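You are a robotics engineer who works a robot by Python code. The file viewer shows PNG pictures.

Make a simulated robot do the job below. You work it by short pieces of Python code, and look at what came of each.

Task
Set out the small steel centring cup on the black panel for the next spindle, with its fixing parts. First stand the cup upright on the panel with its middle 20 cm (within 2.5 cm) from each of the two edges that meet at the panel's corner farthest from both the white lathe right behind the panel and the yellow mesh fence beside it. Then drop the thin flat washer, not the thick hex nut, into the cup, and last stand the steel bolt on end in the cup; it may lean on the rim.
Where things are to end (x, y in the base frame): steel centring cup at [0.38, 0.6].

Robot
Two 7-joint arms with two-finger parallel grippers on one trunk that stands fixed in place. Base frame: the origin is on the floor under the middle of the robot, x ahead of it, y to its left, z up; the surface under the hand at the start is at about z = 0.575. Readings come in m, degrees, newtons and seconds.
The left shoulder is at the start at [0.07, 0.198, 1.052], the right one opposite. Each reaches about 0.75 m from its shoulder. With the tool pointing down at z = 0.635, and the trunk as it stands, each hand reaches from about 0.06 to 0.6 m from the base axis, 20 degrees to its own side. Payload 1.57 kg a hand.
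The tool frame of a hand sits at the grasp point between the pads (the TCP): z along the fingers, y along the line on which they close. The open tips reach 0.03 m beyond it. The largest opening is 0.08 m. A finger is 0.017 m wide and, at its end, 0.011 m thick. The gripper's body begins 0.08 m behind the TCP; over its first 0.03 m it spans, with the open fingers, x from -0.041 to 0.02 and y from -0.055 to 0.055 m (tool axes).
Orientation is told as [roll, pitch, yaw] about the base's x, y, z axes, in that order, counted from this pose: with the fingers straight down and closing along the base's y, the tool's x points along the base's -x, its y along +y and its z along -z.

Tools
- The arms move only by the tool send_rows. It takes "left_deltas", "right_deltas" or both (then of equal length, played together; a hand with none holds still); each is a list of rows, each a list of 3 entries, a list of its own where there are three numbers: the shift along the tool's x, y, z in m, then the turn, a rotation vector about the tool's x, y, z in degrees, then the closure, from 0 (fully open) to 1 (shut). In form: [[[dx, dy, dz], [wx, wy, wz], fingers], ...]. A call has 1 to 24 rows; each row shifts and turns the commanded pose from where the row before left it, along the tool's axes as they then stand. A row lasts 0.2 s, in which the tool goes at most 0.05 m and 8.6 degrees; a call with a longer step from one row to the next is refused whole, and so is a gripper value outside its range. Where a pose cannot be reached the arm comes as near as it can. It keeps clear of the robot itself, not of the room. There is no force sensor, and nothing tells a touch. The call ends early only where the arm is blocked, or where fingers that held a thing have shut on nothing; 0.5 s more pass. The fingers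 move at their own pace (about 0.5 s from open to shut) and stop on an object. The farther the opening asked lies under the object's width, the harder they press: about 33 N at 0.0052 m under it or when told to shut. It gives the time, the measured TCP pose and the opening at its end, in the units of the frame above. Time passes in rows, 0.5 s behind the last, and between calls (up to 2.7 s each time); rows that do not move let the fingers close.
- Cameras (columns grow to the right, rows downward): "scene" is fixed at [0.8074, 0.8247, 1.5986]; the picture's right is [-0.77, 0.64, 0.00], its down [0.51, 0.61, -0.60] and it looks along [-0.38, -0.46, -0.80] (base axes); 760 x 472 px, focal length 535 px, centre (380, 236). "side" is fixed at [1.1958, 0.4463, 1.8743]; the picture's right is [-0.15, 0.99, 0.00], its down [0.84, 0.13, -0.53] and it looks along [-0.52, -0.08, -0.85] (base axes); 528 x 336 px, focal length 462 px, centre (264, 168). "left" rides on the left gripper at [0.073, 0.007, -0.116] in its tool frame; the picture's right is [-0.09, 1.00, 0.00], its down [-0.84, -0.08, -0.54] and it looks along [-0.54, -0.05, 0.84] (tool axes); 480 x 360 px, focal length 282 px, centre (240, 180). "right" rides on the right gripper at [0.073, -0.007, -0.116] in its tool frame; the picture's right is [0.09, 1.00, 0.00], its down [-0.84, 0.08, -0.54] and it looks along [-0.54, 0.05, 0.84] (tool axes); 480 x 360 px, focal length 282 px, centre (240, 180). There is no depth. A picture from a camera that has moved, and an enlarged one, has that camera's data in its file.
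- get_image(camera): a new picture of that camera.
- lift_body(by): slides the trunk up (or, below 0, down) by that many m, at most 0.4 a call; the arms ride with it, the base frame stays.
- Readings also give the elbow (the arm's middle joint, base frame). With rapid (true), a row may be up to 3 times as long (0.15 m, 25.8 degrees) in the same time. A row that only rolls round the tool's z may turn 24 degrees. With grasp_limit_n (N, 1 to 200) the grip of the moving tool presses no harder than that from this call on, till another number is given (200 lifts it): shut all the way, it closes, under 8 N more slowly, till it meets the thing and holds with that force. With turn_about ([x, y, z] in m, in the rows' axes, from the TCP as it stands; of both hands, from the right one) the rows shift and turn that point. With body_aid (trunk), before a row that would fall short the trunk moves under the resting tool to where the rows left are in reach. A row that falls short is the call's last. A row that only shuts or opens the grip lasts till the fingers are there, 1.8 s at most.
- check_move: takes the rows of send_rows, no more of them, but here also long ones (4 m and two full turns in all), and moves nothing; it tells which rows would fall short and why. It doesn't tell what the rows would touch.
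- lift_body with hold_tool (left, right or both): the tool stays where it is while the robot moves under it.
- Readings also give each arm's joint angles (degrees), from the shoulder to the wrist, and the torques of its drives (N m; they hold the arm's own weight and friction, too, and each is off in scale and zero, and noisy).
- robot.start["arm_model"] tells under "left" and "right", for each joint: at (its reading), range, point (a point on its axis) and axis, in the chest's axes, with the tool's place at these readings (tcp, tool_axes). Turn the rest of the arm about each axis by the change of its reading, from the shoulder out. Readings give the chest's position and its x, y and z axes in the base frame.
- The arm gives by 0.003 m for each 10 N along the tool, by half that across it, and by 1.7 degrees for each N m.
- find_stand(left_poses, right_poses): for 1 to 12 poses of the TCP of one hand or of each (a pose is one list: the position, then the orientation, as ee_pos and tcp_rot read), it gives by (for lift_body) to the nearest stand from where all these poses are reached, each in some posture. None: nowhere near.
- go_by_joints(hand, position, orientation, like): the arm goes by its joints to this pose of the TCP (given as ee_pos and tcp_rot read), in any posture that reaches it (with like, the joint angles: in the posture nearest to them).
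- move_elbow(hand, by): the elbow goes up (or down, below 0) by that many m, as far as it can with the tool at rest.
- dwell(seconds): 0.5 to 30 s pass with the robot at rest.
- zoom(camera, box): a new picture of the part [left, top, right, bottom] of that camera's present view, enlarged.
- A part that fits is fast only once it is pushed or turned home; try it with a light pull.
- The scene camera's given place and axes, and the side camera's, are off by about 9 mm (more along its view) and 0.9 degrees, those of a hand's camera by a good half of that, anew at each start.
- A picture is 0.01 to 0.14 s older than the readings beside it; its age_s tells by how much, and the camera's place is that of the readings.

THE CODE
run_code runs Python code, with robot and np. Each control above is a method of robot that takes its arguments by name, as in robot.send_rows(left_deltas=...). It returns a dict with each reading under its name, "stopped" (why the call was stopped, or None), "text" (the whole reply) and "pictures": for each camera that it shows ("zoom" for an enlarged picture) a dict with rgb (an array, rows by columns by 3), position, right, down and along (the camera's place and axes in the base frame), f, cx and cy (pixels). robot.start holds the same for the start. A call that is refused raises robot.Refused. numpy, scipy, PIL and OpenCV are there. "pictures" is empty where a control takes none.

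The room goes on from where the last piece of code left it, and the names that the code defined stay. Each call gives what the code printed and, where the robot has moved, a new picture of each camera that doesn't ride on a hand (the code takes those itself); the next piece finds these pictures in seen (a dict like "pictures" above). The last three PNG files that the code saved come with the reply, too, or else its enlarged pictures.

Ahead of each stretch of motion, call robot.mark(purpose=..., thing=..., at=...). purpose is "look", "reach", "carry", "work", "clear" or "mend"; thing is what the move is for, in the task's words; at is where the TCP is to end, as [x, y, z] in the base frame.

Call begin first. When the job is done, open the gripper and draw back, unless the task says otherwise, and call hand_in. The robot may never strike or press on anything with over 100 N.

Request:
begin()

```text
The code runs in /workdir/runs/start0.
time_s: 0.0
left_ee_pos: [0.3587, 0.4054, 1.0328]
left_tcp_rot: [0.0, 0.1, 0.1]
left_opening: 0.0801
left_joint angles: [12.1, 109.6, 14.2, 108.0, 117.7, -107.8, 22.7]
left_joint torques: [5.48, 8.15, 5.68, -2.25, -0.65, 0.01, 0.01]
left_elbow: [0.077, 0.4306, 1.1437]
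right_ee_pos: [0.4618, 0.0251, 1.0156]
right_tcp_rot: [-0.1, 0.1, 0.1]
right_opening: 0.0801
right_joint angles: [105.2, 6.3, -76.6, 53.8, -86.3, 110.8, -130.0]
right_joint torques: [13.13, 0.57, 5.02, -0.64, 0.68, 0.07, 0.0]
right_elbow: [0.3094, -0.201, 1.1244]
trunk travel left (down, up): [-0.625, 0.315]
chest position: [0.0017, 0.0007, 1.0508]
chest axes: [[1.0, 0.0004, -0.0024], [-0.0004, 1.0, -0.0014], [0.0024, 0.0014, 1.0]]
at 0 s; pictures: scene, side
```

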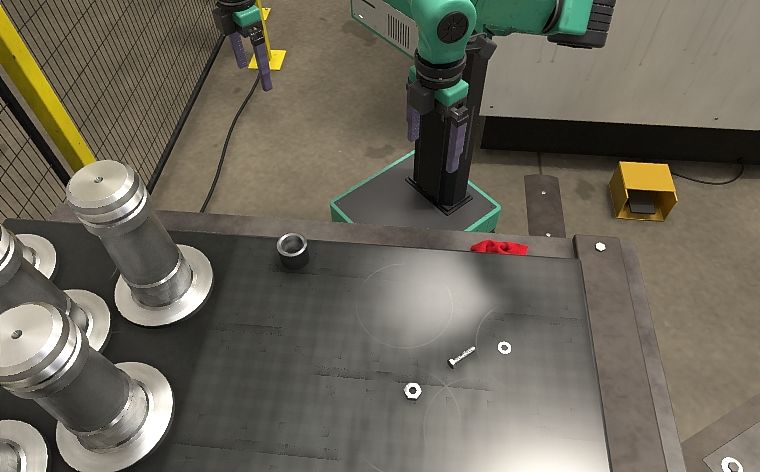

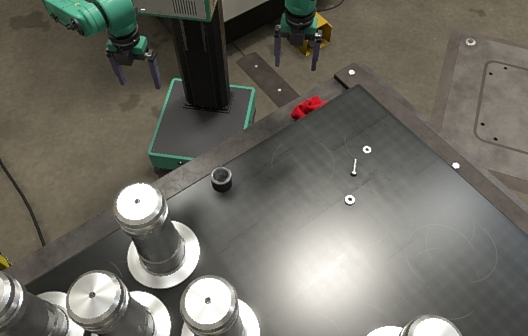

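```python
from PIL import Image
import json
print(robot.start.keys())
print(robot.start['text'])
print(robot.start['arm_model'])
P=robot.start['pictures']
for k,v in P.items(): print(k,{a:b for a,b in v.items() if a!='rgb'})
def ray(p,u,v):
    d=np.array(p['along'])+np.array(p['right'])*(u-p['cx'])/p['f']+np.array(p['down'])*(v-p['cy'])/p['f']
    return np.array(p['position']),d/np.linalg.norm(d)
def hit(p,u,v,z):
    o,d=ray(p,u,v); return o+d*(z-o[2])/d[2]
def proj(p,X):
    d=np.array(X)-np.array(p['position']); a=d@np.array(p['along'])
    return np.array([p['cx']+p['f']*(d@np.array(p['right']))/a,p['cy']+p['f']*(d@np.array(p['down']))/a]).T
def tri(*obs):
    A=np.zeros((3,3));b=np.zeros(3)
    for p,u,v in obs:
        o,d=ray(p,u,v);M=np.eye(3)-np.outer(d,d);A+=M;b+=M@o
    X=np.linalg.solve(A,b)
    return X,[np.linalg.norm(np.cross(X-ray(*o)[0],ray(*o)[1])) for o in obs]
def save(p,name,s=1):
    im=Image.fromarray(np.array(p['rgb']).astype(np.uint8))
    if s!=1: im=im.resize((int(im.width*s),int(im.height*s)),Image.BICUBIC)
    im.save(name)
np.set_printoptions(precision=4,suppress=True)
for n,a,b in [('cup rim',(292,244),(221,176)),('washer',(504,348),(367,149.5)),('nut',(413,391),(350,200)),('corner',(581,259),(359,85))]:
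    print(n,tri((P['scene'],*a),(P['side'],*b)),hit(P['scene'],*a,.575),hit(P['side'],*b,.575))
z1=robot.zoom(camera='scene',box=[390,320,530,410])['pictures']['zoom']
z2=robot.zoom(camera='scene',box=[230,210,360,290])['pictures']['zoom']
z3=robot.zoom(camera='side',box=[310,140,410,210])['pictures']['zoom']
```

```text
dict_keys(['stopped', 'text', 'time_s', 'left_ee_pos', 'left_tcp_rot', 'left_opening', 'left_joint angles', 'left_joint torques', 'left_elbow', 'right_ee_pos', 'right_tcp_rot', 'right_opening', 'right_joint angles', 'right_joint torques', 'right_elbow', 'trunk travel left (down, up)', 'chest position', 'chest axes', 'pictures', 'arm_model'])
time_s: 0.0
left_ee_pos: [0.3587, 0.4054, 1.0328]
left_tcp_rot: [0.0, 0.1, 0.1]
left_opening: 0.0801
left_joint angles: [12.1, 109.6, 14.2, 108.0, 117.7, -107.8, 22.7]
left_joint torques: [5.48, 8.15, 5.68, -2.25, -0.65, 0.01, 0.01]
left_elbow: [0.077, 0.4306, 1.1437]
right_ee_pos: [0.4618, 0.0251, 1.0156]
right_tcp_rot: [-0.1, 0.1, 0.1]
right_opening: 0.0801
right_joint angles: [105.2, 6.3, -76.6, 53.8, -86.3, 110.8, -130.0]
right_joint torques: [13.13, 0.57, 5.02, -0.64, 0.68, 0.07, 0.0]
right_elbow: [0.3094, -0.201, 1.1244]
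trunk travel left (down, up): [-0.625, 0.315]
chest position: [0.0017, 0.0007, 1.0508]
chest axes: [[1.0, 0.0004, -0.0024], [-0.0004, 1.0, -0.0014], [0.0024, 0.0014, 1.0]]
{'left': {'at': [12.13, 109.56, 14.16, 107.99, 117.72, -107.83, 22.75], 'range': [[-66.0, 170.0], [-23.0, 147.0], [-147.0, 147.0], [2.0, 144.0], [-164.0, 164.0], [-115.0, 115.0], [-172.0, 172.0]], 'point': [[0.0675, 0.132, 0.0007], [0.0675, 0.1969, 0.0007], [0.0621, 0.2675, 0.0254], [0.0747, 0.4299, 0.0948], [0.1605, 0.4204, 0.1353], [0.3527, 0.4017, 0.1954], [0.3529, 0.4018, 0.1404]], 'axis': [[0.0, -1.0, -0.0014], [0.9772, -0.0003, 0.2124], [0.0711, -0.9418, -0.3285], [0.4332, 0.3258, -0.8404], [-0.8765, 0.3694, -0.3086], [-0.3873, -0.922, -0.0035], [-0.0037, -0.0023, 1.0]], 'slides': [False, False, False, False, False, False, False], 'tcp': [0.3535, 0.4022, -0.0146], 'tool_axes': [[-1.0, 0.0007, -0.0037], [0.0007, 1.0, 0.0023], [0.0037, 0.0023, -1.0]]}, 'right': {'at': [105.16, 6.27, -76.64, 53.83, -86.27, 110.78, -130.02], 'range': [[-66.0, 170.0], [-23.0, 147.0], [-147.0, 147.0], [2.0, 144.0], [-164.0, 164.0], [-115.0, 115.0], [-172.0, 172.0]], 'point': [[0.0675, -0.135, 0.0003], [0.0675, -0.1998, 0.0002], [0.1393, -0.2081, 0.0198], [0.3082, -0.2004, 0.0727], [0.3837, -0.1534, 0.1071], [0.4559, 0.0223, 0.1765], [0.4562, 0.0224, 0.1215]], 'axis': [[0.0, -1.0, -0.0014], [0.2638, 0.0014, -0.9646], [0.9588, -0.1096, 0.2621], [-0.281, -0.231, 0.9315], [0.5995, 0.7157, 0.3583], [-0.7661, 0.6427, -0.0019], [0.0039, 0.0017, -1.0]], 'slides': [False, False, False, False, False, False, False], 'tcp': [0.4568, 0.0227, -0.0335], 'tool_axes': [[-1.0, -0.0005, -0.0039], [-0.0005, 1.0, 0.0017], [0.0039, 0.0017, -1.0]]}}
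scene {'position': array([0.8074, 0.8247, 1.5986]), 'right': array([-0.7702,  0.6378,  0.    ]), 'down': array([ 0.5089,  0.6146, -0.6027]), 'along': array([-0.3844, -0.4642, -0.798 ]), 'f': 534.8, 'cx': 380.0, 'cy': 236.0, 'age_s': 0.051}
right {'position': array([0.3881, 0.0187, 1.1304]), 'right': array([-9.220e-02,  9.958e-01, -3.000e-04]), 'down': array([0.8382, 0.0778, 0.5398]), 'along': array([ 0.5375,  0.0495, -0.8418]), 'f': 282.4, 'cx': 240.0, 'cy': 180.0, 'age_s': 0.042}
left {'position': array([0.2851, 0.4117, 1.1502]), 'right': array([ 9.110e-02,  9.958e-01, -4.000e-04]), 'down': array([ 0.8383, -0.0765,  0.5398]), 'along': array([ 0.5375, -0.0495, -0.8418]), 'f': 282.4, 'cx': 240.0, 'cy': 180.0, 'age_s': 0.041}
side {'position': array([1.1958, 0.4463, 1.8743]), 'right': array([-0.1489,  0.9889,  0.    ]), 'down': array([ 0.8415,  0.1267, -0.5253]), 'along': array([-0.5194, -0.0782, -0.8509]), 'f': 461.6, 'cx': 264.0, 'cy': 168.0, 'age_s': 0.048}
cup rim (array([0.5389, 0.2211, 0.7268]), [np.float64(0.0017501358694690947), np.float64(0.0017501358694690429)]) [0.4902 0.1145 0.575 ] [0.4541 0.1923 0.575 ]
washer (array([0.3614, 0.6414, 0.6943]), [np.float64(0.0005752652944485334), np.float64(0.0005752652944484477)]) [0.3019 0.6169 0.575 ] [0.2777 0.6614 0.575 ]
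nut (array([0.5459, 0.5975, 0.6981]), [np.float64(0.0020405371691574257), np.float64(0.002040537169157249)]) [0.5081 0.5651 0.575 ] [0.48   0.6144 0.575 ]
corner (array([0.0895, 0.6068, 0.686 ]), [np.float64(0.003461497815333692), np.float64(0.0034614978153337875)]) [-0.0026  0.5786  0.575 ] [-0.0089  0.6224  0.575 ]
at 0 s; pictures: 002_zoom.png, 003_zoom.png, 004_zoom.png
```

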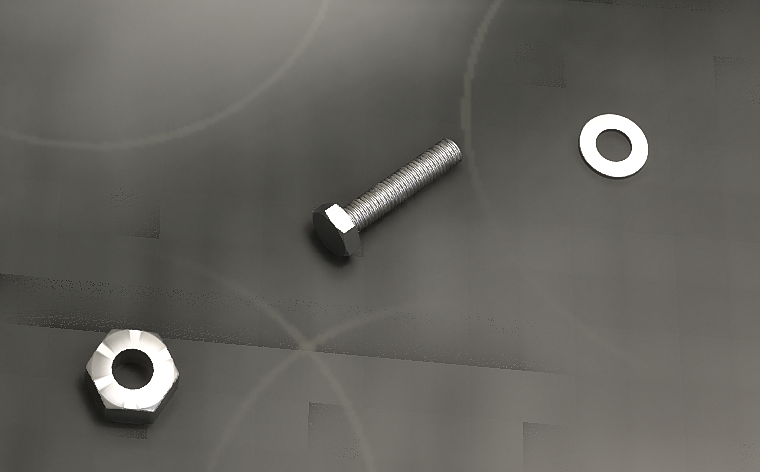

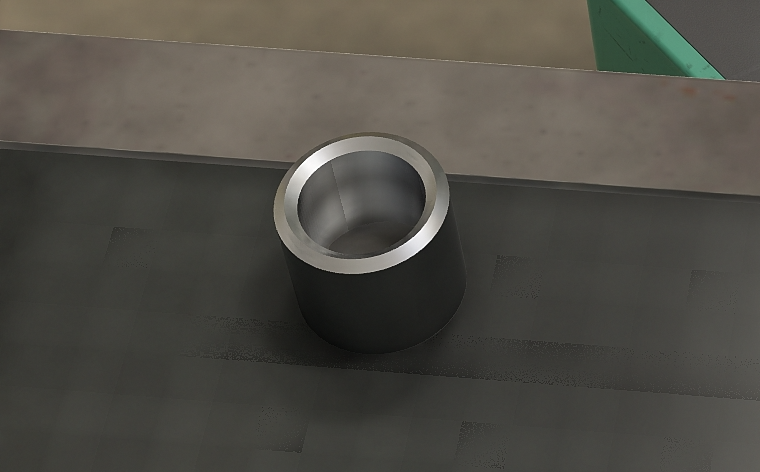

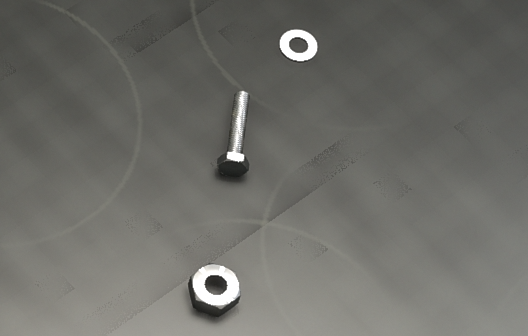

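```python
L0=robot.get_image(camera='left')['pictures']['left']
R0=robot.get_image(camera='right')['pictures']['right']
save(L0,'l0.png',2);save(R0,'r0.png',2);save(P['side'],'side0.png',2)
```

```text
at 0 s; pictures: l0.png, r0.png, side0.png
```

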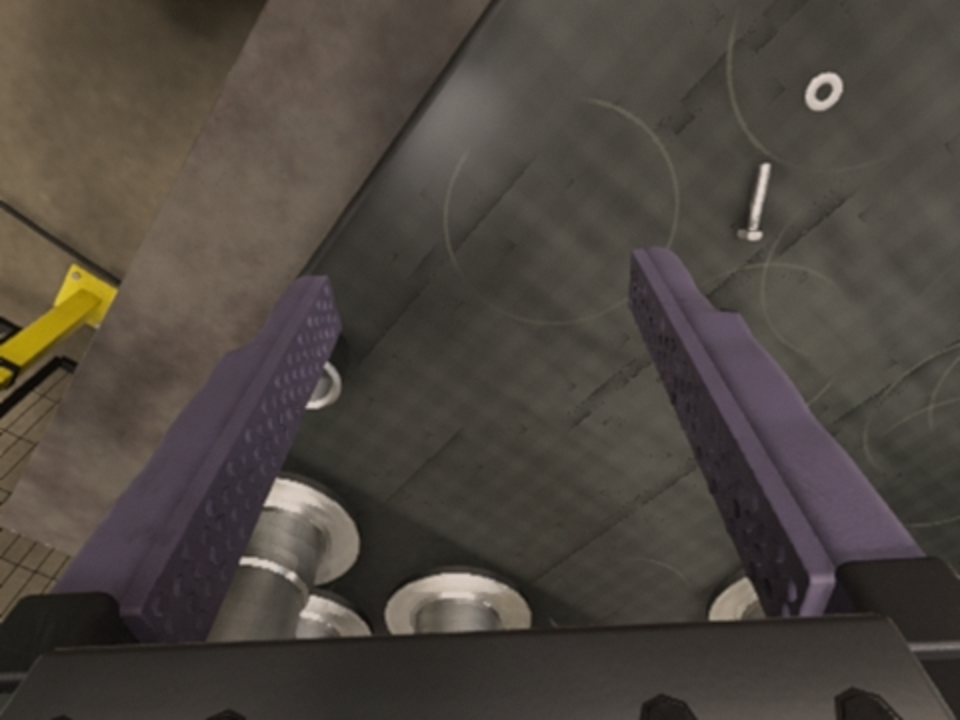

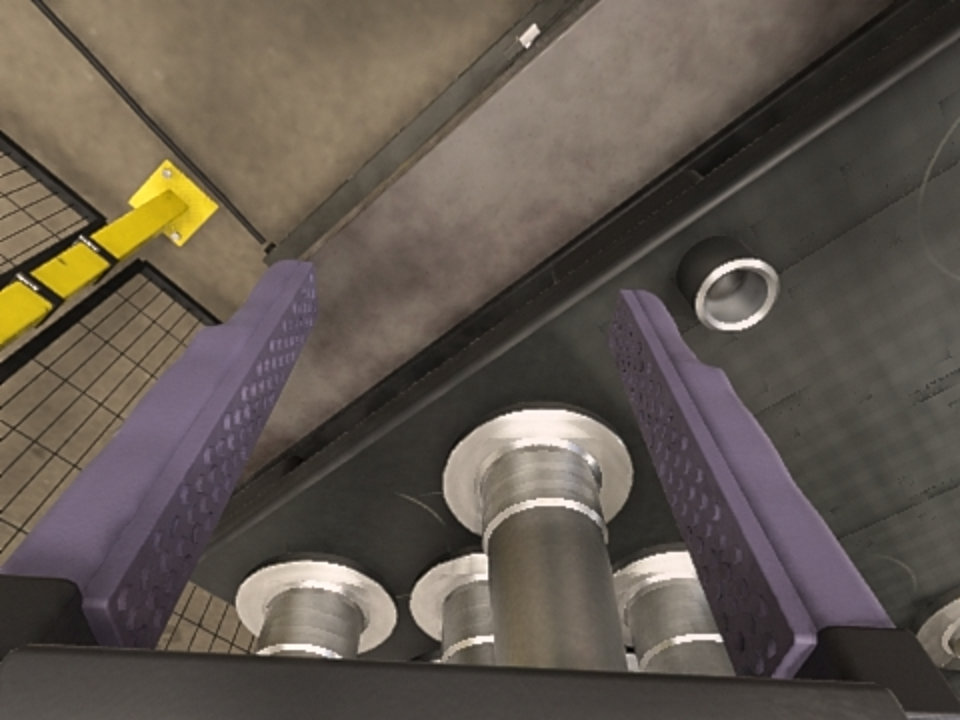

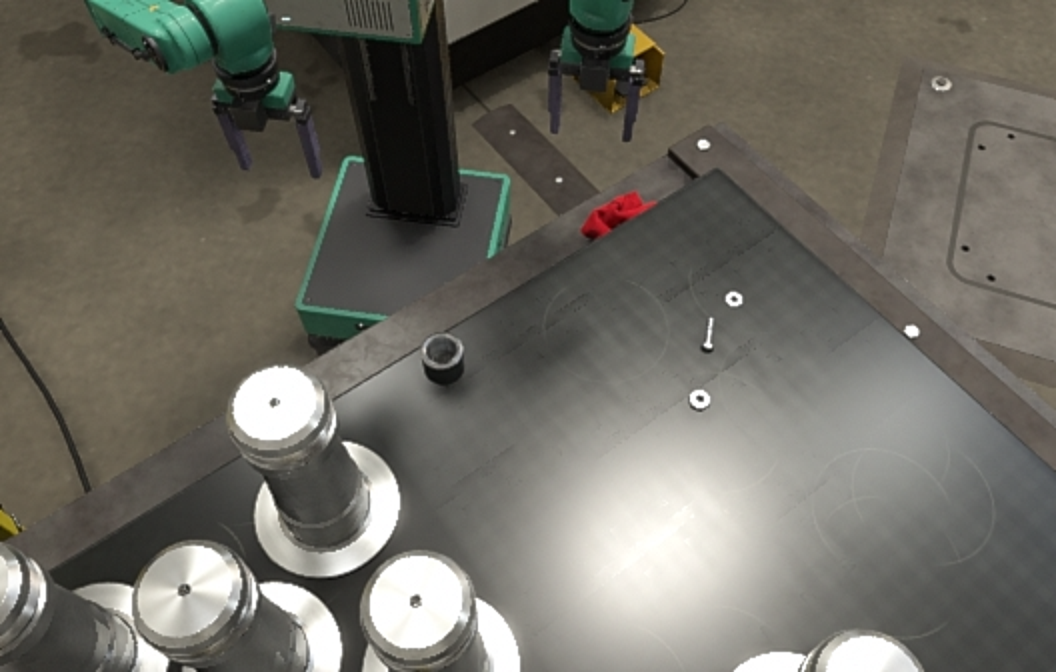

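```python
zl1=robot.zoom(camera='left',box=[330,20,480,133])['pictures']['zoom']
zr1=robot.zoom(camera='right',box=[320,105,410,173])['pictures']['zoom']
zs2=robot.zoom(camera='side',box=[180,150,268,206])['pictures']['zoom']
for z in (z1,z2,z3,zl1,zr1,zs2): print({a:b for a,b in z.items() if a!='rgb'},z['rgb'].shape)
```

```text
{'position': array([0.8074, 0.8247, 1.5986]), 'right': array([-0.7702,  0.6378,  0.    ]), 'down': array([ 0.5089,  0.6146, -0.6027]), 'along': array([-0.3844, -0.4642, -0.798 ]), 'f': 2804.8, 'cx': -39.6, 'cy': -440.5, 'age_s': 0.051} (472, 760, 3)
{'position': array([0.8074, 0.8247, 1.5986]), 'right': array([-0.7702,  0.6378,  0.    ]), 'down': array([ 0.5089,  0.6146, -0.6027]), 'along': array([-0.3844, -0.4642, -0.798 ]), 'f': 3126.6, 'cx': 876.9, 'cy': 154.2, 'age_s': 0.051} (472, 760, 3)
{'position': array([1.1958, 0.4463, 1.8743]), 'right': array([-0.1489,  0.9889,  0.    ]), 'down': array([ 0.8415,  0.1267, -0.5253]), 'along': array([-0.5194, -0.0782, -0.8509]), 'f': 2215.6, 'cx': -196.8, 'cy': 134.4, 'age_s': 0.048} (336, 528, 3)
{'position': array([0.2851, 0.4117, 1.1502]), 'right': array([ 0.0911,  0.9958, -0.0004]), 'down': array([ 0.8383, -0.0765,  0.5398]), 'along': array([ 0.5375, -0.0495, -0.8418]), 'f': 899.7, 'cx': -284.6, 'cy': 509.7, 'age_s': 0.041} (360, 480, 3)
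{'position': array([0.3881, 0.0187, 1.1304]), 'right': array([-0.0922,  0.9958, -0.0003]), 'down': array([0.8382, 0.0778, 0.5398]), 'along': array([ 0.5375,  0.0495, -0.8418]), 'f': 1495.1, 'cx': -421.8, 'cy': 397.1, 'age_s': 0.042} (360, 480, 3)
{'position': array([1.1958, 0.4463, 1.8743]), 'right': array([-0.1489,  0.9889,  0.    ]), 'down': array([ 0.8415,  0.1267, -0.5253]), 'along': array([-0.5194, -0.0782, -0.8509]), 'f': 2769.5, 'cx': 504.0, 'cy': 108.0, 'age_s': 0.048} (336, 528, 3)
at 0 s; pictures: 007_zoom.png, 008_zoom.png, 009_zoom.png
```

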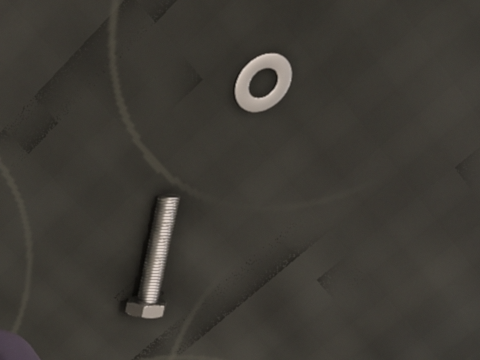

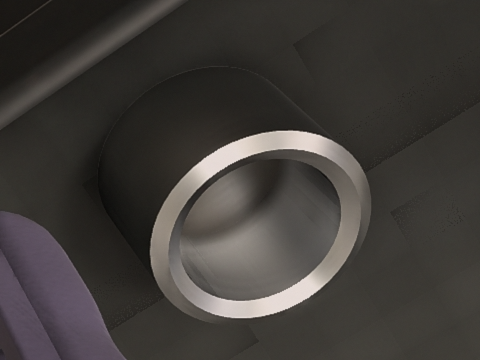

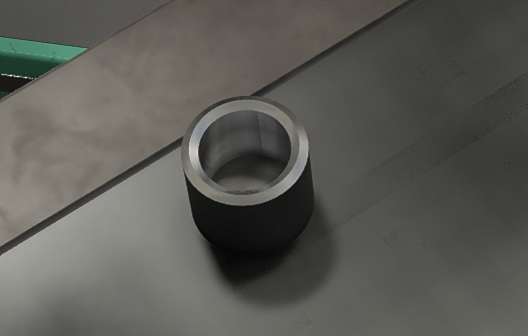

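```python
zc1=robot.zoom(camera='scene',box=[520,220,650,300])['pictures']['zoom']
zc2=robot.zoom(camera='side',box=[310,55,410,119])['pictures']['zoom']
save(P['scene'],'scene0.png',2)
save(zc1,'zc1.png');save(zc2,'zc2.png')
```

```text
at 0 s; pictures: scene0.png, zc1.png, zc2.png
```

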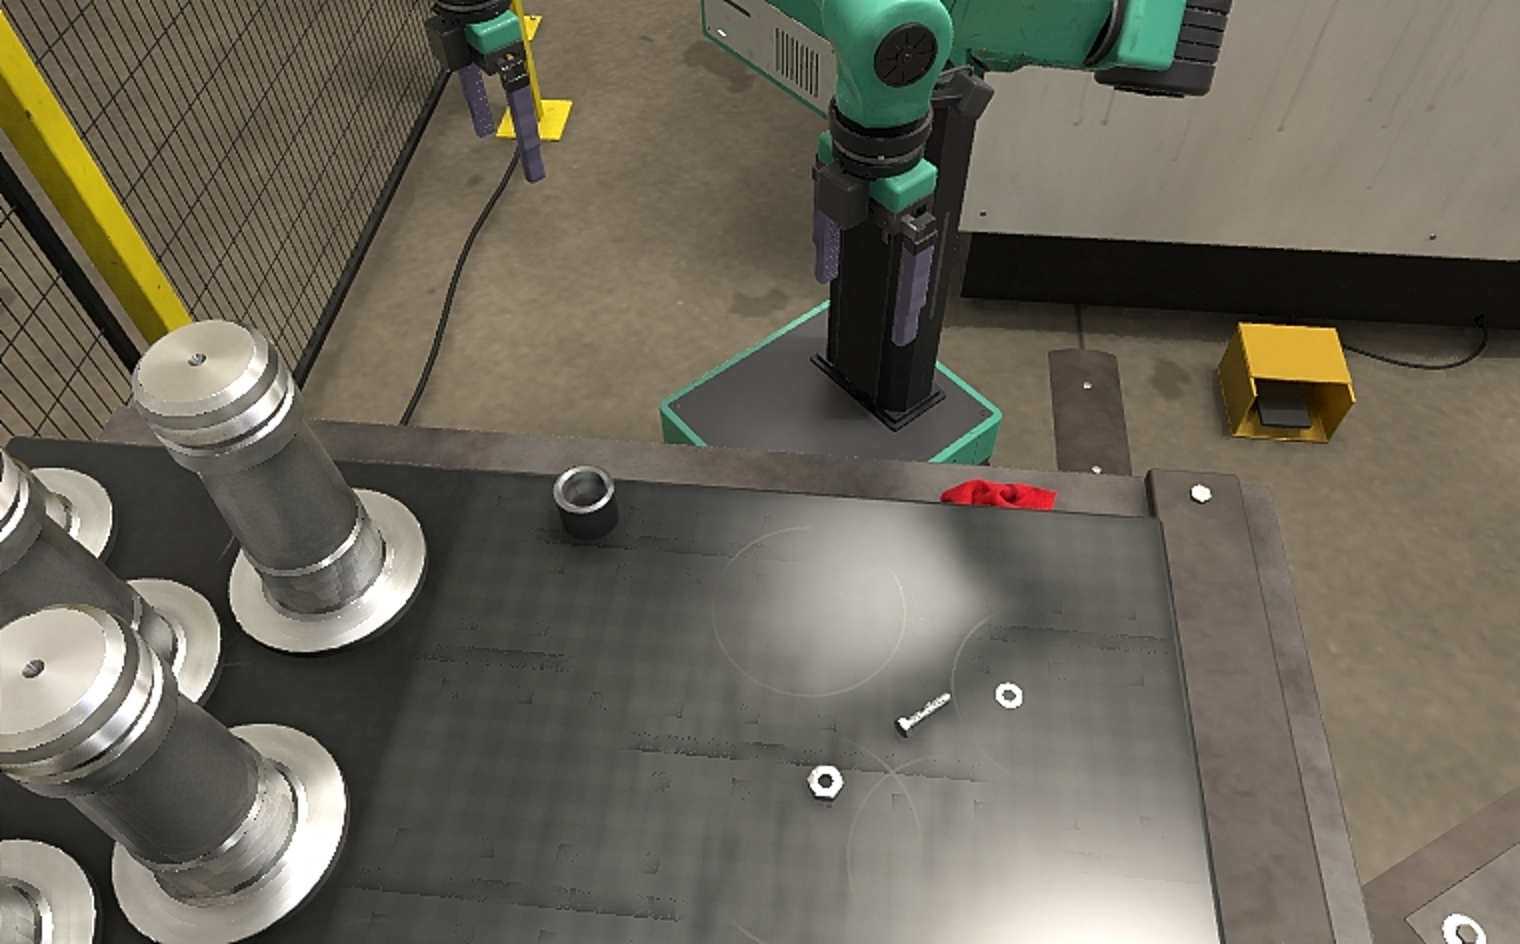

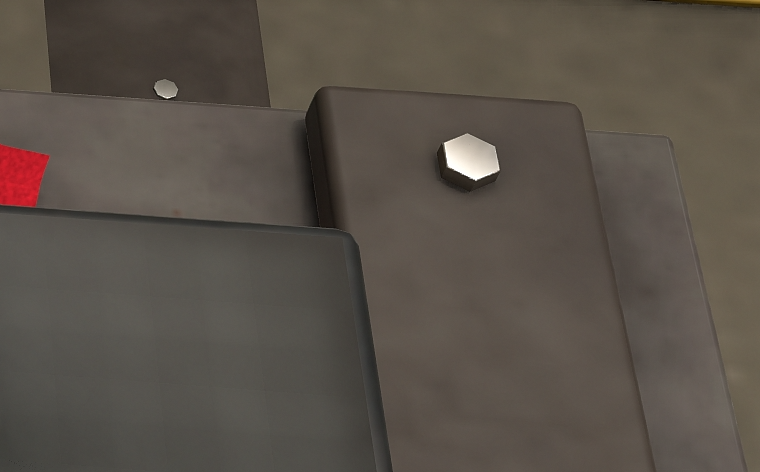

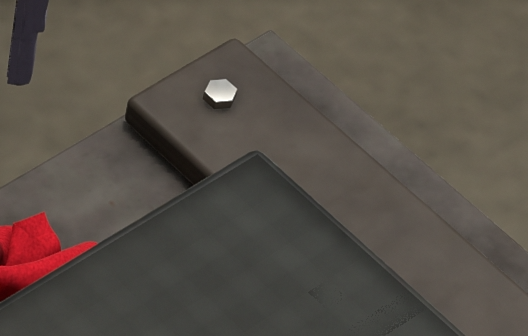

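```python
F={'washer':[(z1,614,145.5),(z3,298.5,45),(zl1,263.5,82.5)],
'nut':[(z1,132.5,369),(z3,215.5,285.5)],
'tip':[(z1,453,149),(z3,242,94),(zl1,169,200)],
'head':[(z1,331,233),(z3,233,168)],
'rim':[(z2,362,203),(zr1,260,228),(zs2,245.5,151)],
'corner':[(zc1,357,231),(zc2,257,150)],
'hex':[(zc1,470,157),(zc2,220.5,91.5)],
'sp1':[(P['scene'],98.5,179.5),(P['side'],137.5,201)],
'sp2':[(P['scene'],16.5,334),(P['side'],208,300.5)]}
for k,v in F.items(): print(k,tri(*v))
print(tri(F['washer'][0],F['washer'][2]),tri(F['washer'][1],F['washer'][2]))
for z in (.69,):
    c=hit(zc1,357,231,z);a=hit(P['scene'],250,236.5,z);b=hit(P['scene'],611,470,z)
    e1=(a-c)/np.linalg.norm(a-c);e2=(b-c)/np.linalg.norm(b-c);print(c,e1,e2,e1@e2,c+.2*e1+.2*e2)
zf1=robot.zoom(camera='scene',box=[375,100,502,179])['pictures']['zoom']
zf2=robot.zoom(camera='scene',box=[190,20,317,99])['pictures']['zoom']
zf3=robot.zoom(camera='side',box=[255,20,343,76])['pictures']['zoom']
zf4=robot.zoom(camera='side',box=[90,40,178,96])['pictures']['zoom']
im=Image.new('RGB',(1056,336));im.paste(Image.fromarray(zf3['rgb']),(0,0));im.paste(Image.fromarray(zf4['rgb']),(528,0))
save(zf1,'zf1.png');save(zf2,'zf2.png');im.save('zf34.png')
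```

```text
washer (array([0.3659, 0.6449, 0.7067]), [np.float64(0.0008551411902598775), np.float64(0.005640996708763966), np.float64(0.006185835993482218)])
nut (array([0.5459, 0.597 , 0.7006]), [np.float64(0.0017874791761524763), np.float64(0.0017874791761525366)])
tip (array([0.4121, 0.6108, 0.711 ]), [np.float64(0.0007538077076615329), np.float64(0.0055761489980070455), np.float64(0.005274225293814553)])
head (array([0.4614, 0.6038, 0.6989]), [np.float64(0.0014641531551561314), np.float64(0.0014641531551558714)])
rim (array([0.5506, 0.229 , 0.7491]), [np.float64(0.008714292106995846), np.float64(0.00655186033044342), np.float64(0.003435242600948046)])
corner (array([0.0861, 0.6059, 0.6855]), [np.float64(0.00089442466542684), np.float64(0.0008944246654268433)])
hex (array([-0.0497,  0.5902,  0.5946]), [np.float64(0.0004962057582431794), np.float64(0.0004962057582432389)])
sp1 (array([0.78  , 0.1082, 0.9906]), [np.float64(0.00038926759492311576), np.float64(0.00038926759492312086)])
sp2 (array([0.9646, 0.3021, 0.9913]), [np.float64(0.0026432012500511672), np.float64(0.0026432012500510475)])
(array([0.3652, 0.6467, 0.7108]), [np.float64(0.003071748773638014), np.float64(0.003071748773638)]) (array([0.3657, 0.6457, 0.7056]), [np.float64(0.00588175674911936), np.float64(0.005881756749119647)])
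[0.0886 0.6066 0.69  ] [ 0.7137 -0.7004  0.    ] [0.7179 0.6961 0.    ] 0.024758682451033912 [0.3749 0.6057 0.69  ]
at 0 s; pictures: zf1.png, zf2.png, zf34.png
```

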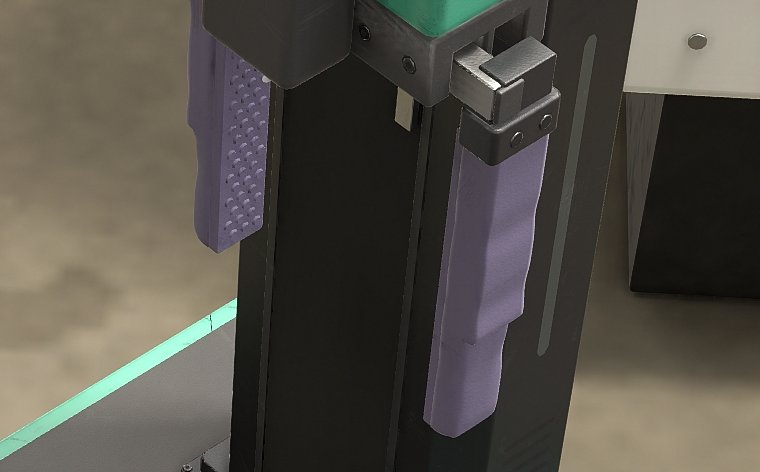

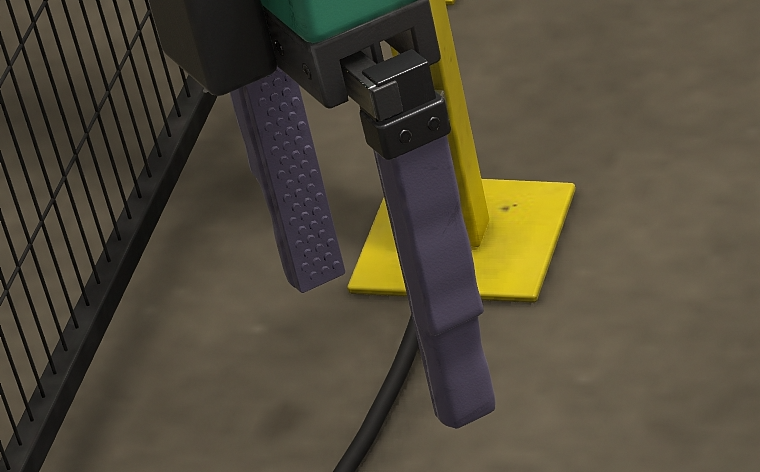

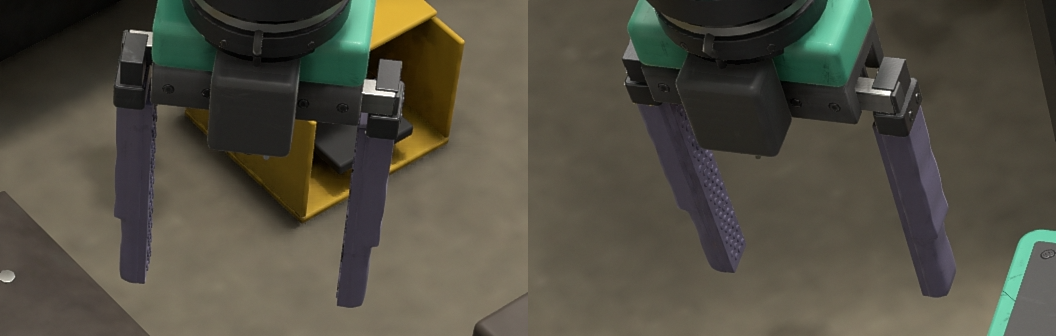

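```python
from scipy.spatial.transform import Rotation as Rot
import cv2
R0m=np.diag([-1.,1,-1])
def Rof(rpy): return Rot.from_euler('xyz',rpy,degrees=True).as_matrix()@R0m
def rpyof(R): return Rot.from_matrix(R@R0m).as_euler('xyz',degrees=True)
S=robot.start
def tool2base(st,h,x): return np.array(st[h+'_ee_pos'])+Rof(st[h+'_tcp_rot'])@np.array(x)
za=robot.zoom(camera='left',box=[120,125,200,185])['pictures']['zoom']
zb=robot.zoom(camera='left',box=[290,110,370,170])['pictures']['zoom']
zc=robot.zoom(camera='right',box=[105,115,185,175])['pictures']['zoom']
zd=robot.zoom(camera='right',box=[280,130,360,190])['pictures']['zoom']
def enh(a,g=0.6): return (255*(a/255.)**g).astype(np.uint8)
ims=[]
for z,h,s in ((za,'left',-1),(zb,'left',1),(zc,'right',-1),(zd,'right',1)):
    a=enh(z['rgb']).copy()
    for x in (-.0085,.0085):
        for y in (.04,.051):
            uv=proj(z,tool2base(S,h,[x,s*y,.03]));print(h,x,s*y,uv)
            cv2.circle(a,tuple(int(t) for t in uv),2,(255,0,0),-1)
    ims.append(a)
Image.fromarray(np.vstack([np.hstack(ims[:2]),np.hstack(ims[2:])])).save('tips.png')
for z,h in ((zf1,'left'),(zf2,'right'),(zf3,'left'),(zf4,'right')):
    for y in (-.051,-.04,.04,.051):
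        print(h,y,[proj(z,tool2base(S,h,[x,y,.03])).round(0) for x in (-.0085,.0085)])
```

```text
left -0.0085 -0.04 [336.9165 258.5063]
left -0.0085 -0.051 [229.6806 267.2324]
left 0.0085 -0.04 [298.5941 104.9857]
left 0.0085 -0.051 [185.4223 114.7317]
left -0.0085 0.04 [118.3145 283.2935]
left -0.0085 0.051 [231.5548 274.0787]
left 0.0085 0.04 [125.6738 122.0383]
left 0.0085 0.051 [245.5573 111.7143]
right -0.0085 -0.04 [386.994  267.9897]
right -0.0085 -0.051 [272.2544 259.0018]
right 0.0085 -0.04 [378.8081 105.368 ]
right 0.0085 -0.051 [257.2409  95.2689]
right -0.0085 0.04 [148.9003 241.5885]
right -0.0085 0.051 [257.5287 250.0977]
right 0.0085 0.04 [187.652   86.7155]
right 0.0085 0.051 [302.3778  96.2462]
left -0.051 [array([175., 243.]), array([222., 215.])]
left -0.04 [array([202., 264.]), array([249., 236.])]
left 0.04 [array([409., 431.]), array([457., 400.])]
left 0.051 [array([439., 455.]), array([486., 424.])]
right -0.051 [array([244., 266.]), array([290., 245.])]
right -0.04 [array([262., 282.]), array([308., 262.])]
right 0.04 [array([397., 406.]), array([444., 383.])]
right 0.051 [array([416., 423.]), array([464., 401.])]
left -0.051 [array([130., 298.]), array([136., 269.])]
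left -0.04 [array([156., 301.]), array([161., 272.])]
left 0.04 [array([344., 322.]), array([347., 292.])]
left 0.051 [array([369., 325.]), array([373., 295.])]
right -0.051 [array([194., 286.]), array([206., 256.])]
right -0.04 [array([219., 289.]), array([231., 259.])]
right 0.04 [array([403., 311.]), array([414., 280.])]
right 0.051 [array([429., 314.]), array([440., 283.])]
at 0 s; pictures: tips.png
```

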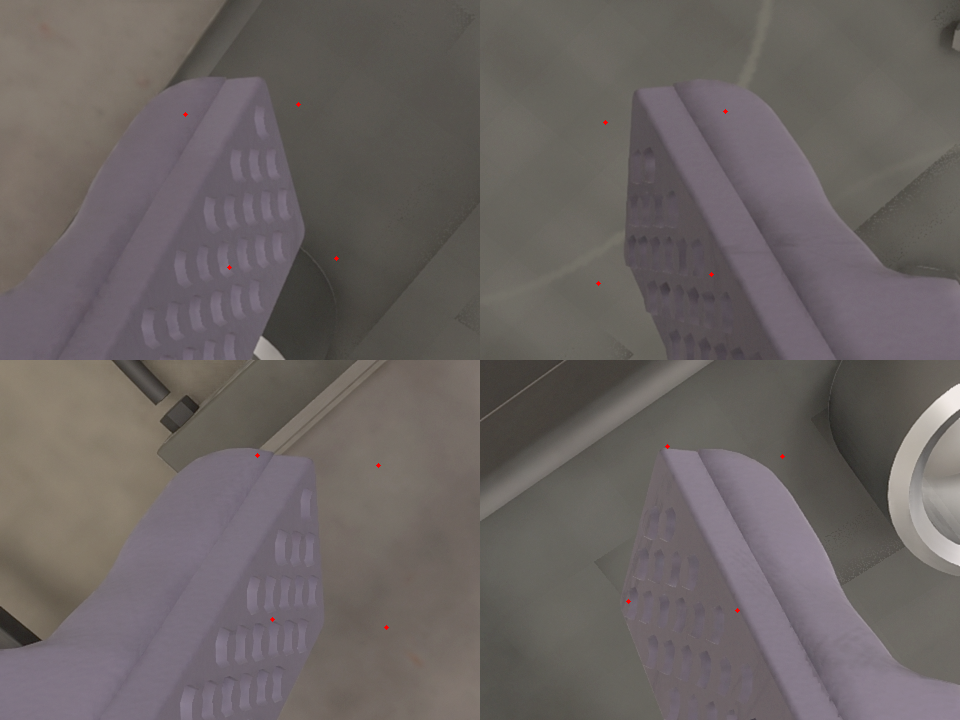

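```python
from scipy.optimize import least_squares
for z in (z1,z2,zc1,zf1,zf2,P['scene']): z['cam']='scene'
for z in (z3,zs2,zc2,zf3,zf4,P['side']): z['cam']='side'
for z in (zl1,za,zb,L0): z['cam']='left'
for z in (zr1,zc,zd,R0): z['cam']='right'
CAMS=['scene','side','left','right']
CAL={c:np.zeros(7) for c in CAMS}
def cor(p,cal=None):
    c=(cal or CAL)[p['cam']]
    M=np.array([p['right'],p['down'],p['along']]).T
    M2=M@Rot.from_rotvec(c[3:6]).as_matrix()
    q=dict(p);q['position']=np.array(p['position'])+M@c[:3];q['right'],q['down'],q['along']=M2.T;q['f']=p['f']*(1+c[6])
    return q
# known points: (pic,u,v,state,hand,sx,sy)
K=[(zf1,219,253,S,'left',-1,-1),(zf1,263,227,S,'left',1,-1),(zf1,424,421,S,'left',-1,1),
(zf2,303,293,S,'right',-1,-1),(zf2,345,273,S,'right',1,-1),(zf2,438,419,S,'right',-1,1),
(zf3,145,283,S,'left',-1,-1),(zf3,337,305,S,'left',-1,1),(zf4,207,272,S,'right',-1,-1),(zf4,395,295,S,'right',-1,1),
(za,263,77,S,'left',1,-1),(za,305,238,S,'left',-1,-1),(zb,154,88,S,'left',1,1),(zb,144,258,S,'left',-1,1),
(zc,312,98,S,'right',1,-1),(zc,324,268,S,'right',-1,-1),(zd,183,88,S,'right',1,1),(zd,142,250,S,'right',-1,1)]
F['x1']=[(z1,307,348),(z3,265,224),(L0,382.5,133)]
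F['post1']=[(zf2,575,183),(R0,166/2,159/2)]
def BA(F,K,zrel,verbose=True,fsig=.002):
    names=list(F)
    x0=np.concatenate([np.concatenate([CAL[c] for c in CAMS]),[.70,0,0,0]]+[tri(*[(cor(p),u,v) for p,u,v in F[n]])[0] for n in names])
    def un(x): return {c:x[7*i:7*i+7] for i,c in enumerate(CAMS)},x[28:32],{n:x[32+3*i:35+3*i] for i,n in enumerate(names)}
    def res(x,pr=False):
        cal,g,pts=un(x);r=[]
        for c in CAMS:
            s=1 if c in('scene','side') else .55
            r+=list(cal[c][:3]/(s*np.array([.005,.005,.010])))+list(cal[c][3:6]/(s*np.radians(.6)))+[cal[c][6]/fsig]
        r+=[(g[1]-.0005)/.0007,g[2]/.0005,g[3]/.001]
        for p,u,v,st,h,sx,sy in K:
            X=tool2base(st,h,[sx*(.0085+g[2]),sy*(st[h+'_opening']/2+g[1]),.03+g[3]])
            e=proj(cor(p,cal),X)-[u,v];d=np.linalg.norm(X-p['position'])
            sg=(.0003 if p['cam']==h else .0012)*p['f']/d
            r+=list(e/sg)
            if pr: print('K',p['cam'],h,(e*d/p['f']*1000).round(1))
        for n in names:
            for p,u,v in F[n]:
                e=proj(cor(p,cal),pts[n])-[u,v];d=np.linalg.norm(pts[n]-p['position'])
                sg=np.hypot(.7,.0005*p['f']/d);r+=list(e/sg)
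                if pr: print(n,p['cam'],(e*d/p['f']*1000).round(1),end='; ')
            if pr: print(pts[n])
            if n in zrel: r.append((pts[n][2]-g[0]-zrel[n][0])/zrel[n][1])
        return np.array(r)
    o=least_squares(res,x0,x_scale=.001,loss='soft_l1',f_scale=2)
    cal,g,pts=un(o.x)
    if verbose:
        res(o.x,True)
        for c in CAMS: print(c,(cal[c][:3]*1000).round(1),np.degrees(cal[c][3:6]).round(2),cal[c][6].round(4))
    cov=np.linalg.inv(o.jac.T@o.jac);print('g',g,np.sqrt(np.diag(cov))[28:35],'cost',o.cost)
    return cal,g,pts
del F['post1']
ZR={'washer':(.0025,.0007),'x1':(0,.0003),'tip':(.005,.002),'corner':(-.002,.003)}
cal,g,pts=BA(F,K,ZR)
cal2,g2,pts2=BA(F,K,ZR,fsig=.02)
```

```text
K scene left [-0.3  0.9]
K scene left [0.1 0.5]
K scene left [ 0.1 -0.1]
K scene right [-0.6 -0. ]
K scene right [ 0.5 -0.3]
K scene right [-0.5 -1.3]
K side left [-0.1  0.7]
K side left [-0.5  0.2]
K side right [0.3 0.2]
K side right [ 0.5 -0.3]
K left left [-0.1  0. ]
K left left [ 0. -0.]
K left left [-0. -0.]
K left left [0.1 0. ]
K right right [0.1 0. ]
K right right [-0.  0.]
K right right [-0.  0.]
K right right [-0.  -0.1]
washer scene [ 0.5 -0.2]; washer side [ 0.1 -0.1]; washer left [-0.3  0.4]; [0.3735 0.6473 0.7001]
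nut scene [ 0. -0.]; nut side [0. 0.]; [0.5602 0.6019 0.7095]
tip scene [-0.1 -0.3]; tip side [0.2 0.8]; tip left [ 0.1 -0.3]; [0.4201 0.6127 0.7046]
head scene [-0.   0.1]; head side [-0.  -0.1]; [0.4756 0.6089 0.7069]
rim scene [0.1 0. ]; rim right [ 0.1 -0. ]; rim side [-0.2  0.1]; [0.5571 0.2308 0.7472]
corner scene [-0.2  0.4]; corner side [ 0.  -0.8]; [0.1032 0.6118 0.6947]
hex scene [ 0.  -0.1]; hex side [0.  0.1]; [-0.0268  0.5966  0.6086]
sp1 scene [-0.   0.1]; sp1 side [-0.1 -0.2]; [0.796  0.1205 1.0117]
sp2 scene [-0.   0.1]; sp2 side [-0.1 -0.2]; [0.978  0.3097 1.0106]
x1 scene [0.  0.1]; x1 side [-0.2 -0. ]; x1 left [ 0.4 -0.1]; [0.507  0.6311 0.6978]
scene [  3.4   3.4 -20.9] [-0.08 -0.66  0.31] -0.0005
side [-2.8  5.7 -1. ] [-0.06  0.31  0.05] -0.0005
left [2.1 0.3 7.5] [-0.56 -0.57 -0.06] 0.0007
right [ 2.  -0.4  6.9] [ 0.06  0.41 -0.14] -0.0001
g [ 0.6978  0.0008 -0.     -0.0004] [0.0026 0.0003 0.0001 0.001  0.0014 0.0014 0.0026] cost 15.177736453019067
K scene left [-0.4  0.6]
K scene left [0.1 0.2]
K scene left [ 0.3 -0.2]
K scene right [-0.5  0.2]
K scene right [ 0.6 -0.1]
K scene right [-0.4 -1.1]
K side left [-0.2  0.6]
K side left [-0.2  0.1]
K side right [0.2 0.3]
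K side right [ 0.7 -0.2]
K left left [ 0. -0.]
K left left [-0.  0.]
K left left [-0.  0.]
K left left [0.1 0. ]
K right right [0. 0.]
K right right [-0.   0.1]
K right right [-0.  0.]
K right right [-0.  -0.1]
washer scene [ 0.4 -0.1]; washer side [0.1 0. ]; washer left [-0.3  0.3]; [0.374  0.6476 0.6999]
nut scene [-0.  0.]; nut side [-0.  -0.1]; [0.5606 0.6019 0.7093]
tip scene [-0.2 -0.3]; tip side [0.2 0.8]; tip left [ 0.1 -0.3]; [0.4205 0.6129 0.7044]
head scene [-0.   0.1]; head side [-0.1 -0.1]; [0.476  0.609  0.7067]
rim scene [ 0.1 -0.1]; rim right [0.1 0. ]; rim side [-0.1  0.2]; [0.5574 0.2306 0.7471]
corner scene [-0.3  0.4]; corner side [ 0.1 -0.8]; [0.1027 0.6124 0.6939]
hex scene [ 0.  -0.1]; hex side [0.  0.1]; [-0.0288  0.5975  0.6065]
sp1 scene [-0.   0.1]; sp1 side [-0.  -0.2]; [0.7954 0.1205 1.0114]
sp2 scene [-0.1  0.2]; sp2 side [-0.2 -0.4]; [0.9765 0.3091 1.0096]
x1 scene [0.1 0.1]; x1 side [-0.3 -0.1]; x1 left [0.6 0.4]; [0.5073 0.6311 0.6974]
scene [ 3.1  2.9 -9.8] [-0.12 -0.65  0.34] -0.0123
side [-2.9  4.4  8.7] [-0.13  0.31  0.08] -0.0087
left [0.7 1.  2.9] [-0.29 -0.12 -0.03] 0.0275
right [ 2.3 -0.5  6.8] [ 0.02  0.3  -0.15] -0.0015
g [ 0.6975  0.0009 -0.     -0.0004] [0.0025 0.0003 0.0001 0.001  0.0013 0.0015 0.0025] cost 11.288192325401276
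at 0 s; pictures: none, as the robot has not moved
```

```python
CAL=cal;ZP=g[0]
c=hit(cor(zc1),358,230,ZP-.002)
for nm,p,pa,pb in (('scene',P['scene'],(250,236.5),(611,470)),('side',P['side'],(190,186),(528,237))):
    a=hit(cor(p),*pa,ZP-.002);b=hit(cor(p),*pb,ZP-.002)
    e1=(a-c)/np.linalg.norm(a-c);e2=(b-c)/np.linalg.norm(b-c);print(nm,c,e1,e2,e1@e2,c+.2*e1+.2*e2)
def circ(c,r,ax=(0,0,1),n=90):
    ax=np.array(ax,float);ax/=np.linalg.norm(ax);u=np.cross(ax,[.3,.9,.1]);u/=np.linalg.norm(u);v=np.cross(ax,u)
    t=np.linspace(0,2*np.pi,n)[:,None];return np.array(c)+r*(np.cos(t)*u+np.sin(t)*v)
def draw(p,curves,s=2,gam=.6):
    a=cv2.resize(enh(p['rgb'],gam),None,fx=s,fy=s,interpolation=cv2.INTER_CUBIC)
    cols=[(255,0,0),(0,255,0),(0,160,255),(255,255,0),(255,0,255),(0,255,255)]
    for i,cv in enumerate(curves):
        for uv in np.atleast_2d(proj(cor(p),cv)): cv2.circle(a,(int(uv[0]*s),int(uv[1]*s)),1,cols[i%6],-1)
    return a
rim=pts['rim']
for p,l in ((z2,[(274,208),(450,197),(298,207),(426,202)]),(zs2,[(181,152),(310,150),(198,152),(292,150)])):
    print([np.linalg.norm(hit(cor(p),*q,rim[2])-rim).round(4) for q in l])
w=pts['washer'];print([np.linalg.norm(hit(cor(z1),*q,w[2])-w).round(4) for q in [(580,143),(648,148),(596,145),(632,146)]])
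cv=[circ(rim-[0,0,.002],.03),circ(rim-[0,0,.002],.022),circ([*rim[:2],ZP],.03),circ([*rim[:2],ZP+.008],.022)]
Image.fromarray(draw(z2,cv)[200:760,460:1020]).save('a.png');Image.fromarray(draw(zr1,cv)).save('b.png');Image.fromarray(draw(zs2,cv,3)[240:820,480:1020]).save('c.png')
```

```text
scene [0.1029 0.6119 0.6958] [ 0.7098 -0.7044  0.    ] [ 0.7161  0.698  -0.    ] 0.016655430206510616 [0.3881 0.6106 0.6958]
side [0.1029 0.6119 0.6958] [ 0.7081 -0.7061  0.    ] [0.7156 0.6985 0.    ] 0.0135888734128429 [0.3877 0.6104 0.6958]
[np.float64(0.0302), np.float64(0.0301), np.float64(0.022), np.float64(0.022)]
[np.float64(0.0302), np.float64(0.0307), np.float64(0.0222), np.float64(0.0222)]
[np.float64(0.0124), np.float64(0.0113), np.float64(0.0068), np.float64(0.0057)]
at 0 s; pictures: a.png, b.png, c.png
```

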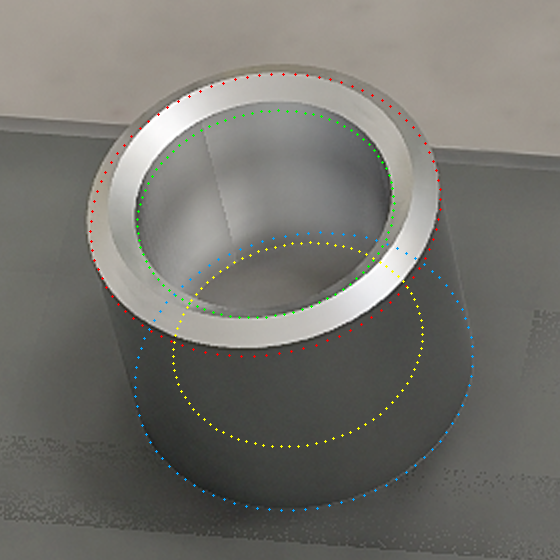

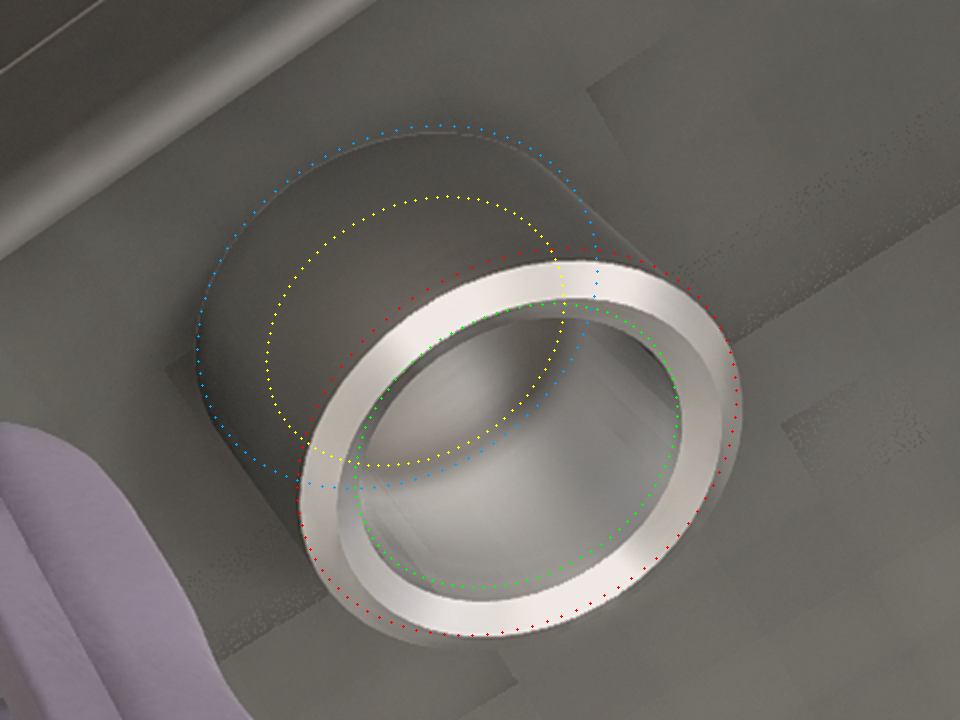

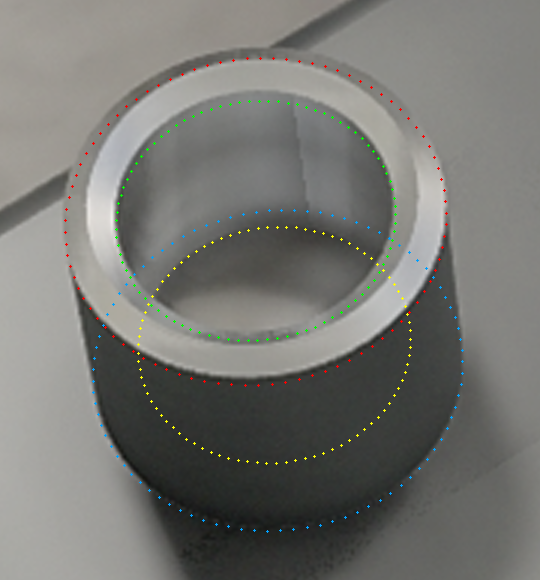

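```python
from scipy.spatial.transform import Slerp
from scipy.interpolate import PchipInterpolator
AM=S['arm_model']['left']
def fk(q,chest):
    T=np.eye(4);ptsj=[]
    for i in range(7):
        a=np.array(AM['axis'][i]);a/=np.linalg.norm(a);p=np.array(AM['point'][i])
        ptsj.append(T[:3,:3]@p+T[:3,3]+chest)
        R=Rot.from_rotvec(a*np.radians(q[i]-AM['at'][i])).as_matrix();E=np.eye(4);E[:3,:3]=R;E[:3,3]=p-R@p;T=T@E
    return T[:3,:3]@np.array(AM['tcp'])+T[:3,3]+chest,T[:3,:3]@np.array(AM['tool_axes']).T,np.array(ptsj)
for e in (2,10,20,25,30,40,50,60):
    q=list(AM['at']);q[3]=e;_,_,J=fk(q,np.zeros(3));print(e,np.linalg.norm(J[5]-J[1]).round(4),end='; ')
print()
def Rz(a): return Rot.from_euler('z',a,degrees=True).as_matrix()
def Ry(a): return Rot.from_euler('y',a,degrees=True).as_matrix()
def Rx(a): return Rot.from_euler('x',a,degrees=True).as_matrix()
def pose(p,R): return [float(t) for t in list(p)+list(rpyof(R))]
def rows_from(p0,R0_,seq):
    rows=[];p=np.array(p0);R=R0_
    for p1,R1,gr in seq:
        rows.append([(R.T@(np.array(p1)-p)).tolist(),Rot.from_matrix(R.T@R1).as_rotvec(degrees=True).tolist(),float(gr)]);p=np.array(p1);R=R1
    return rows
tests={'cup':([.557,.231,.748],Rof([0,0,-40])),'place':([.38,.6,.748],Rof([0,0,-82])),
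'washer':([.3735,.647,.728],Rof([0,0,-82])),'washer_up':([.3735,.647,.79],Rof([0,0,-82])),'washer3':([.3735,.647,.728],Rof([0,3,-82])),
'bolt0':([.428,.612,.729],Rof([0,0,-4])),'bolt5':([.426,.612,.729],Rof([0,-5,-4])),'bolt8':([.424,.612,.729],Rof([0,-8,-4]))}
for az in (60,90,110,125):
    R=Rof([0,82,az-180]);tests['put%d'%az]=(np.array([.38,.6,.757])-R[:,2]*.026,R)
for k,(p,R) in tests.items():
    r=robot.find_stand(left_poses=[pose(p,R)]);print(k,np.round(p,3),R[:,2],r['text'])
print(robot.find_stand(left_poses=[pose(*tests[k]) for k in ('cup','place','washer','washer_up','bolt5','put110')])['text'])
```

```text
2 0.5398; 10 0.545; 20 0.5478; 25 0.5476; 30 0.5464; 40 0.541; 50 0.5314; 60 0.5179; 
cup [0.557 0.231 0.748] [ 0.  0. -1.] by: -0.1
place [0.38  0.6   0.748] [ 0.  0. -1.] by: -0.1
washer [0.374 0.647 0.728] [ 0.  0. -1.] by: None
washer_up [0.374 0.647 0.79 ] [ 0.  0. -1.] by: None
washer3 [0.374 0.647 0.728] [-0.0073  0.0518 -0.9986] by: None
bolt0 [0.428 0.612 0.729] [ 0.  0. -1.] by: None
bolt5 [0.426 0.612 0.729] [ 0.0869 -0.0061 -0.9962] by: None
bolt8 [0.424 0.612 0.729] [ 0.1388 -0.0097 -0.9903] by: None
put60 [0.367 0.578 0.761] [ 0.4951  0.8576 -0.1392] by: 0.0
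put90 [0.38  0.574 0.761] [-0.      0.9903 -0.1392] by: 0.0
put110 [0.389 0.576 0.761] [-0.3387  0.9305 -0.1392] by: -0.2
put125 [0.395 0.579 0.761] [-0.568   0.8112 -0.1392] by: -0.2
by: None
at 0 s; pictures: scene, side
```

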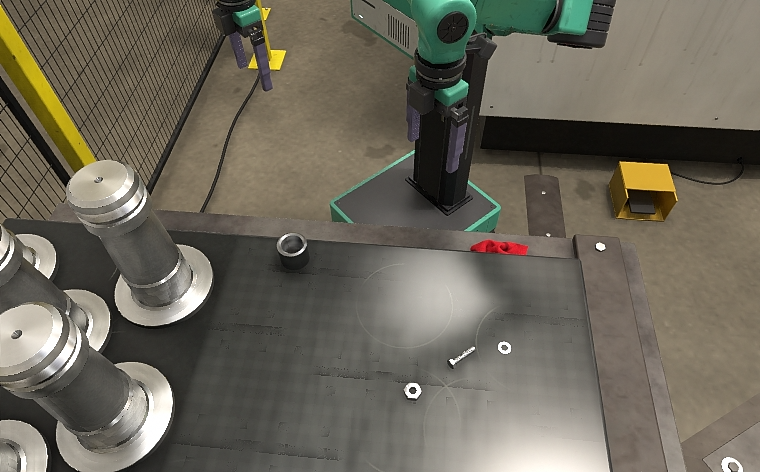

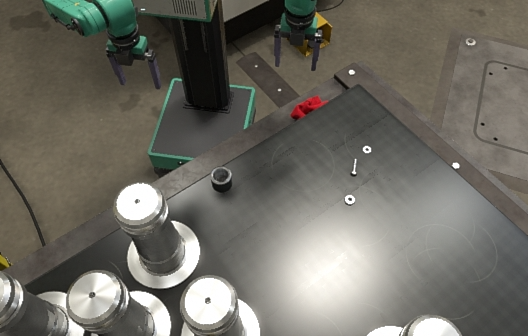

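```python
p0=np.array(S['left_ee_pos']);Rs=Rof(S['left_tcp_rot'])
sh=np.array([.07,.198,1.052])
def chk(seq,p=None,R=None):
    return robot.check_move(left_deltas=rows_from(p0 if p is None else p,Rs if R is None else R,seq))
for k in ('washer','washer3','bolt0','bolt5','bolt8'):
    p,R=tests[k];p=np.array(p)+[0,0,.11]
    r=chk([(p,R,0)]);print(k,np.linalg.norm(p-R[:,2]*.21-sh).round(4),r['text'])
print(r.keys())
for t in (4,5,6,7,8,10,12):
    R=Rof([0,t,-82]);p=np.array([.3735,.647,.699])-R[:,2]*.03
    print('washer',t,np.linalg.norm((p-R[:,2]*.21-sh)[:2]).round(4),robot.find_stand(left_poses=[pose(p,R)])['text'])
for t in (8,10,12,14,16):
    R=Rof([0,-t,-4]);p=np.array([.429,.612,.70])-R[:,2]*.03
    print('bolt',t,np.linalg.norm((p-R[:,2]*.21-sh)[:2]).round(4),robot.find_stand(left_poses=[pose(p,R)])['text'])
```

```text
washer 0.542 every row is in reach
washer3 0.5339 every row is in reach
bolt0 0.5473 every row is in reach
bolt5 0.5353 every row is in reach
bolt8 0.5279 every row is in reach
dict_keys(['stopped', 'text', 'every row is in reach', 'pictures'])
washer 4 0.5296 by: None
washer 5 0.5266 by: None
washer 6 0.5236 by: None
washer 7 0.5206 by: -0.1
washer 8 0.5176 by: -0.1
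washer 10 0.5118 by: -0.1
washer 12 0.506 by: -0.1
bolt 8 0.5286 by: None
bolt 10 0.524 by: None
bolt 12 0.5195 by: -0.1
bolt 14 0.5152 by: -0.1
bolt 16 0.511 by: -0.1
at 0 s; pictures: scene, side
```

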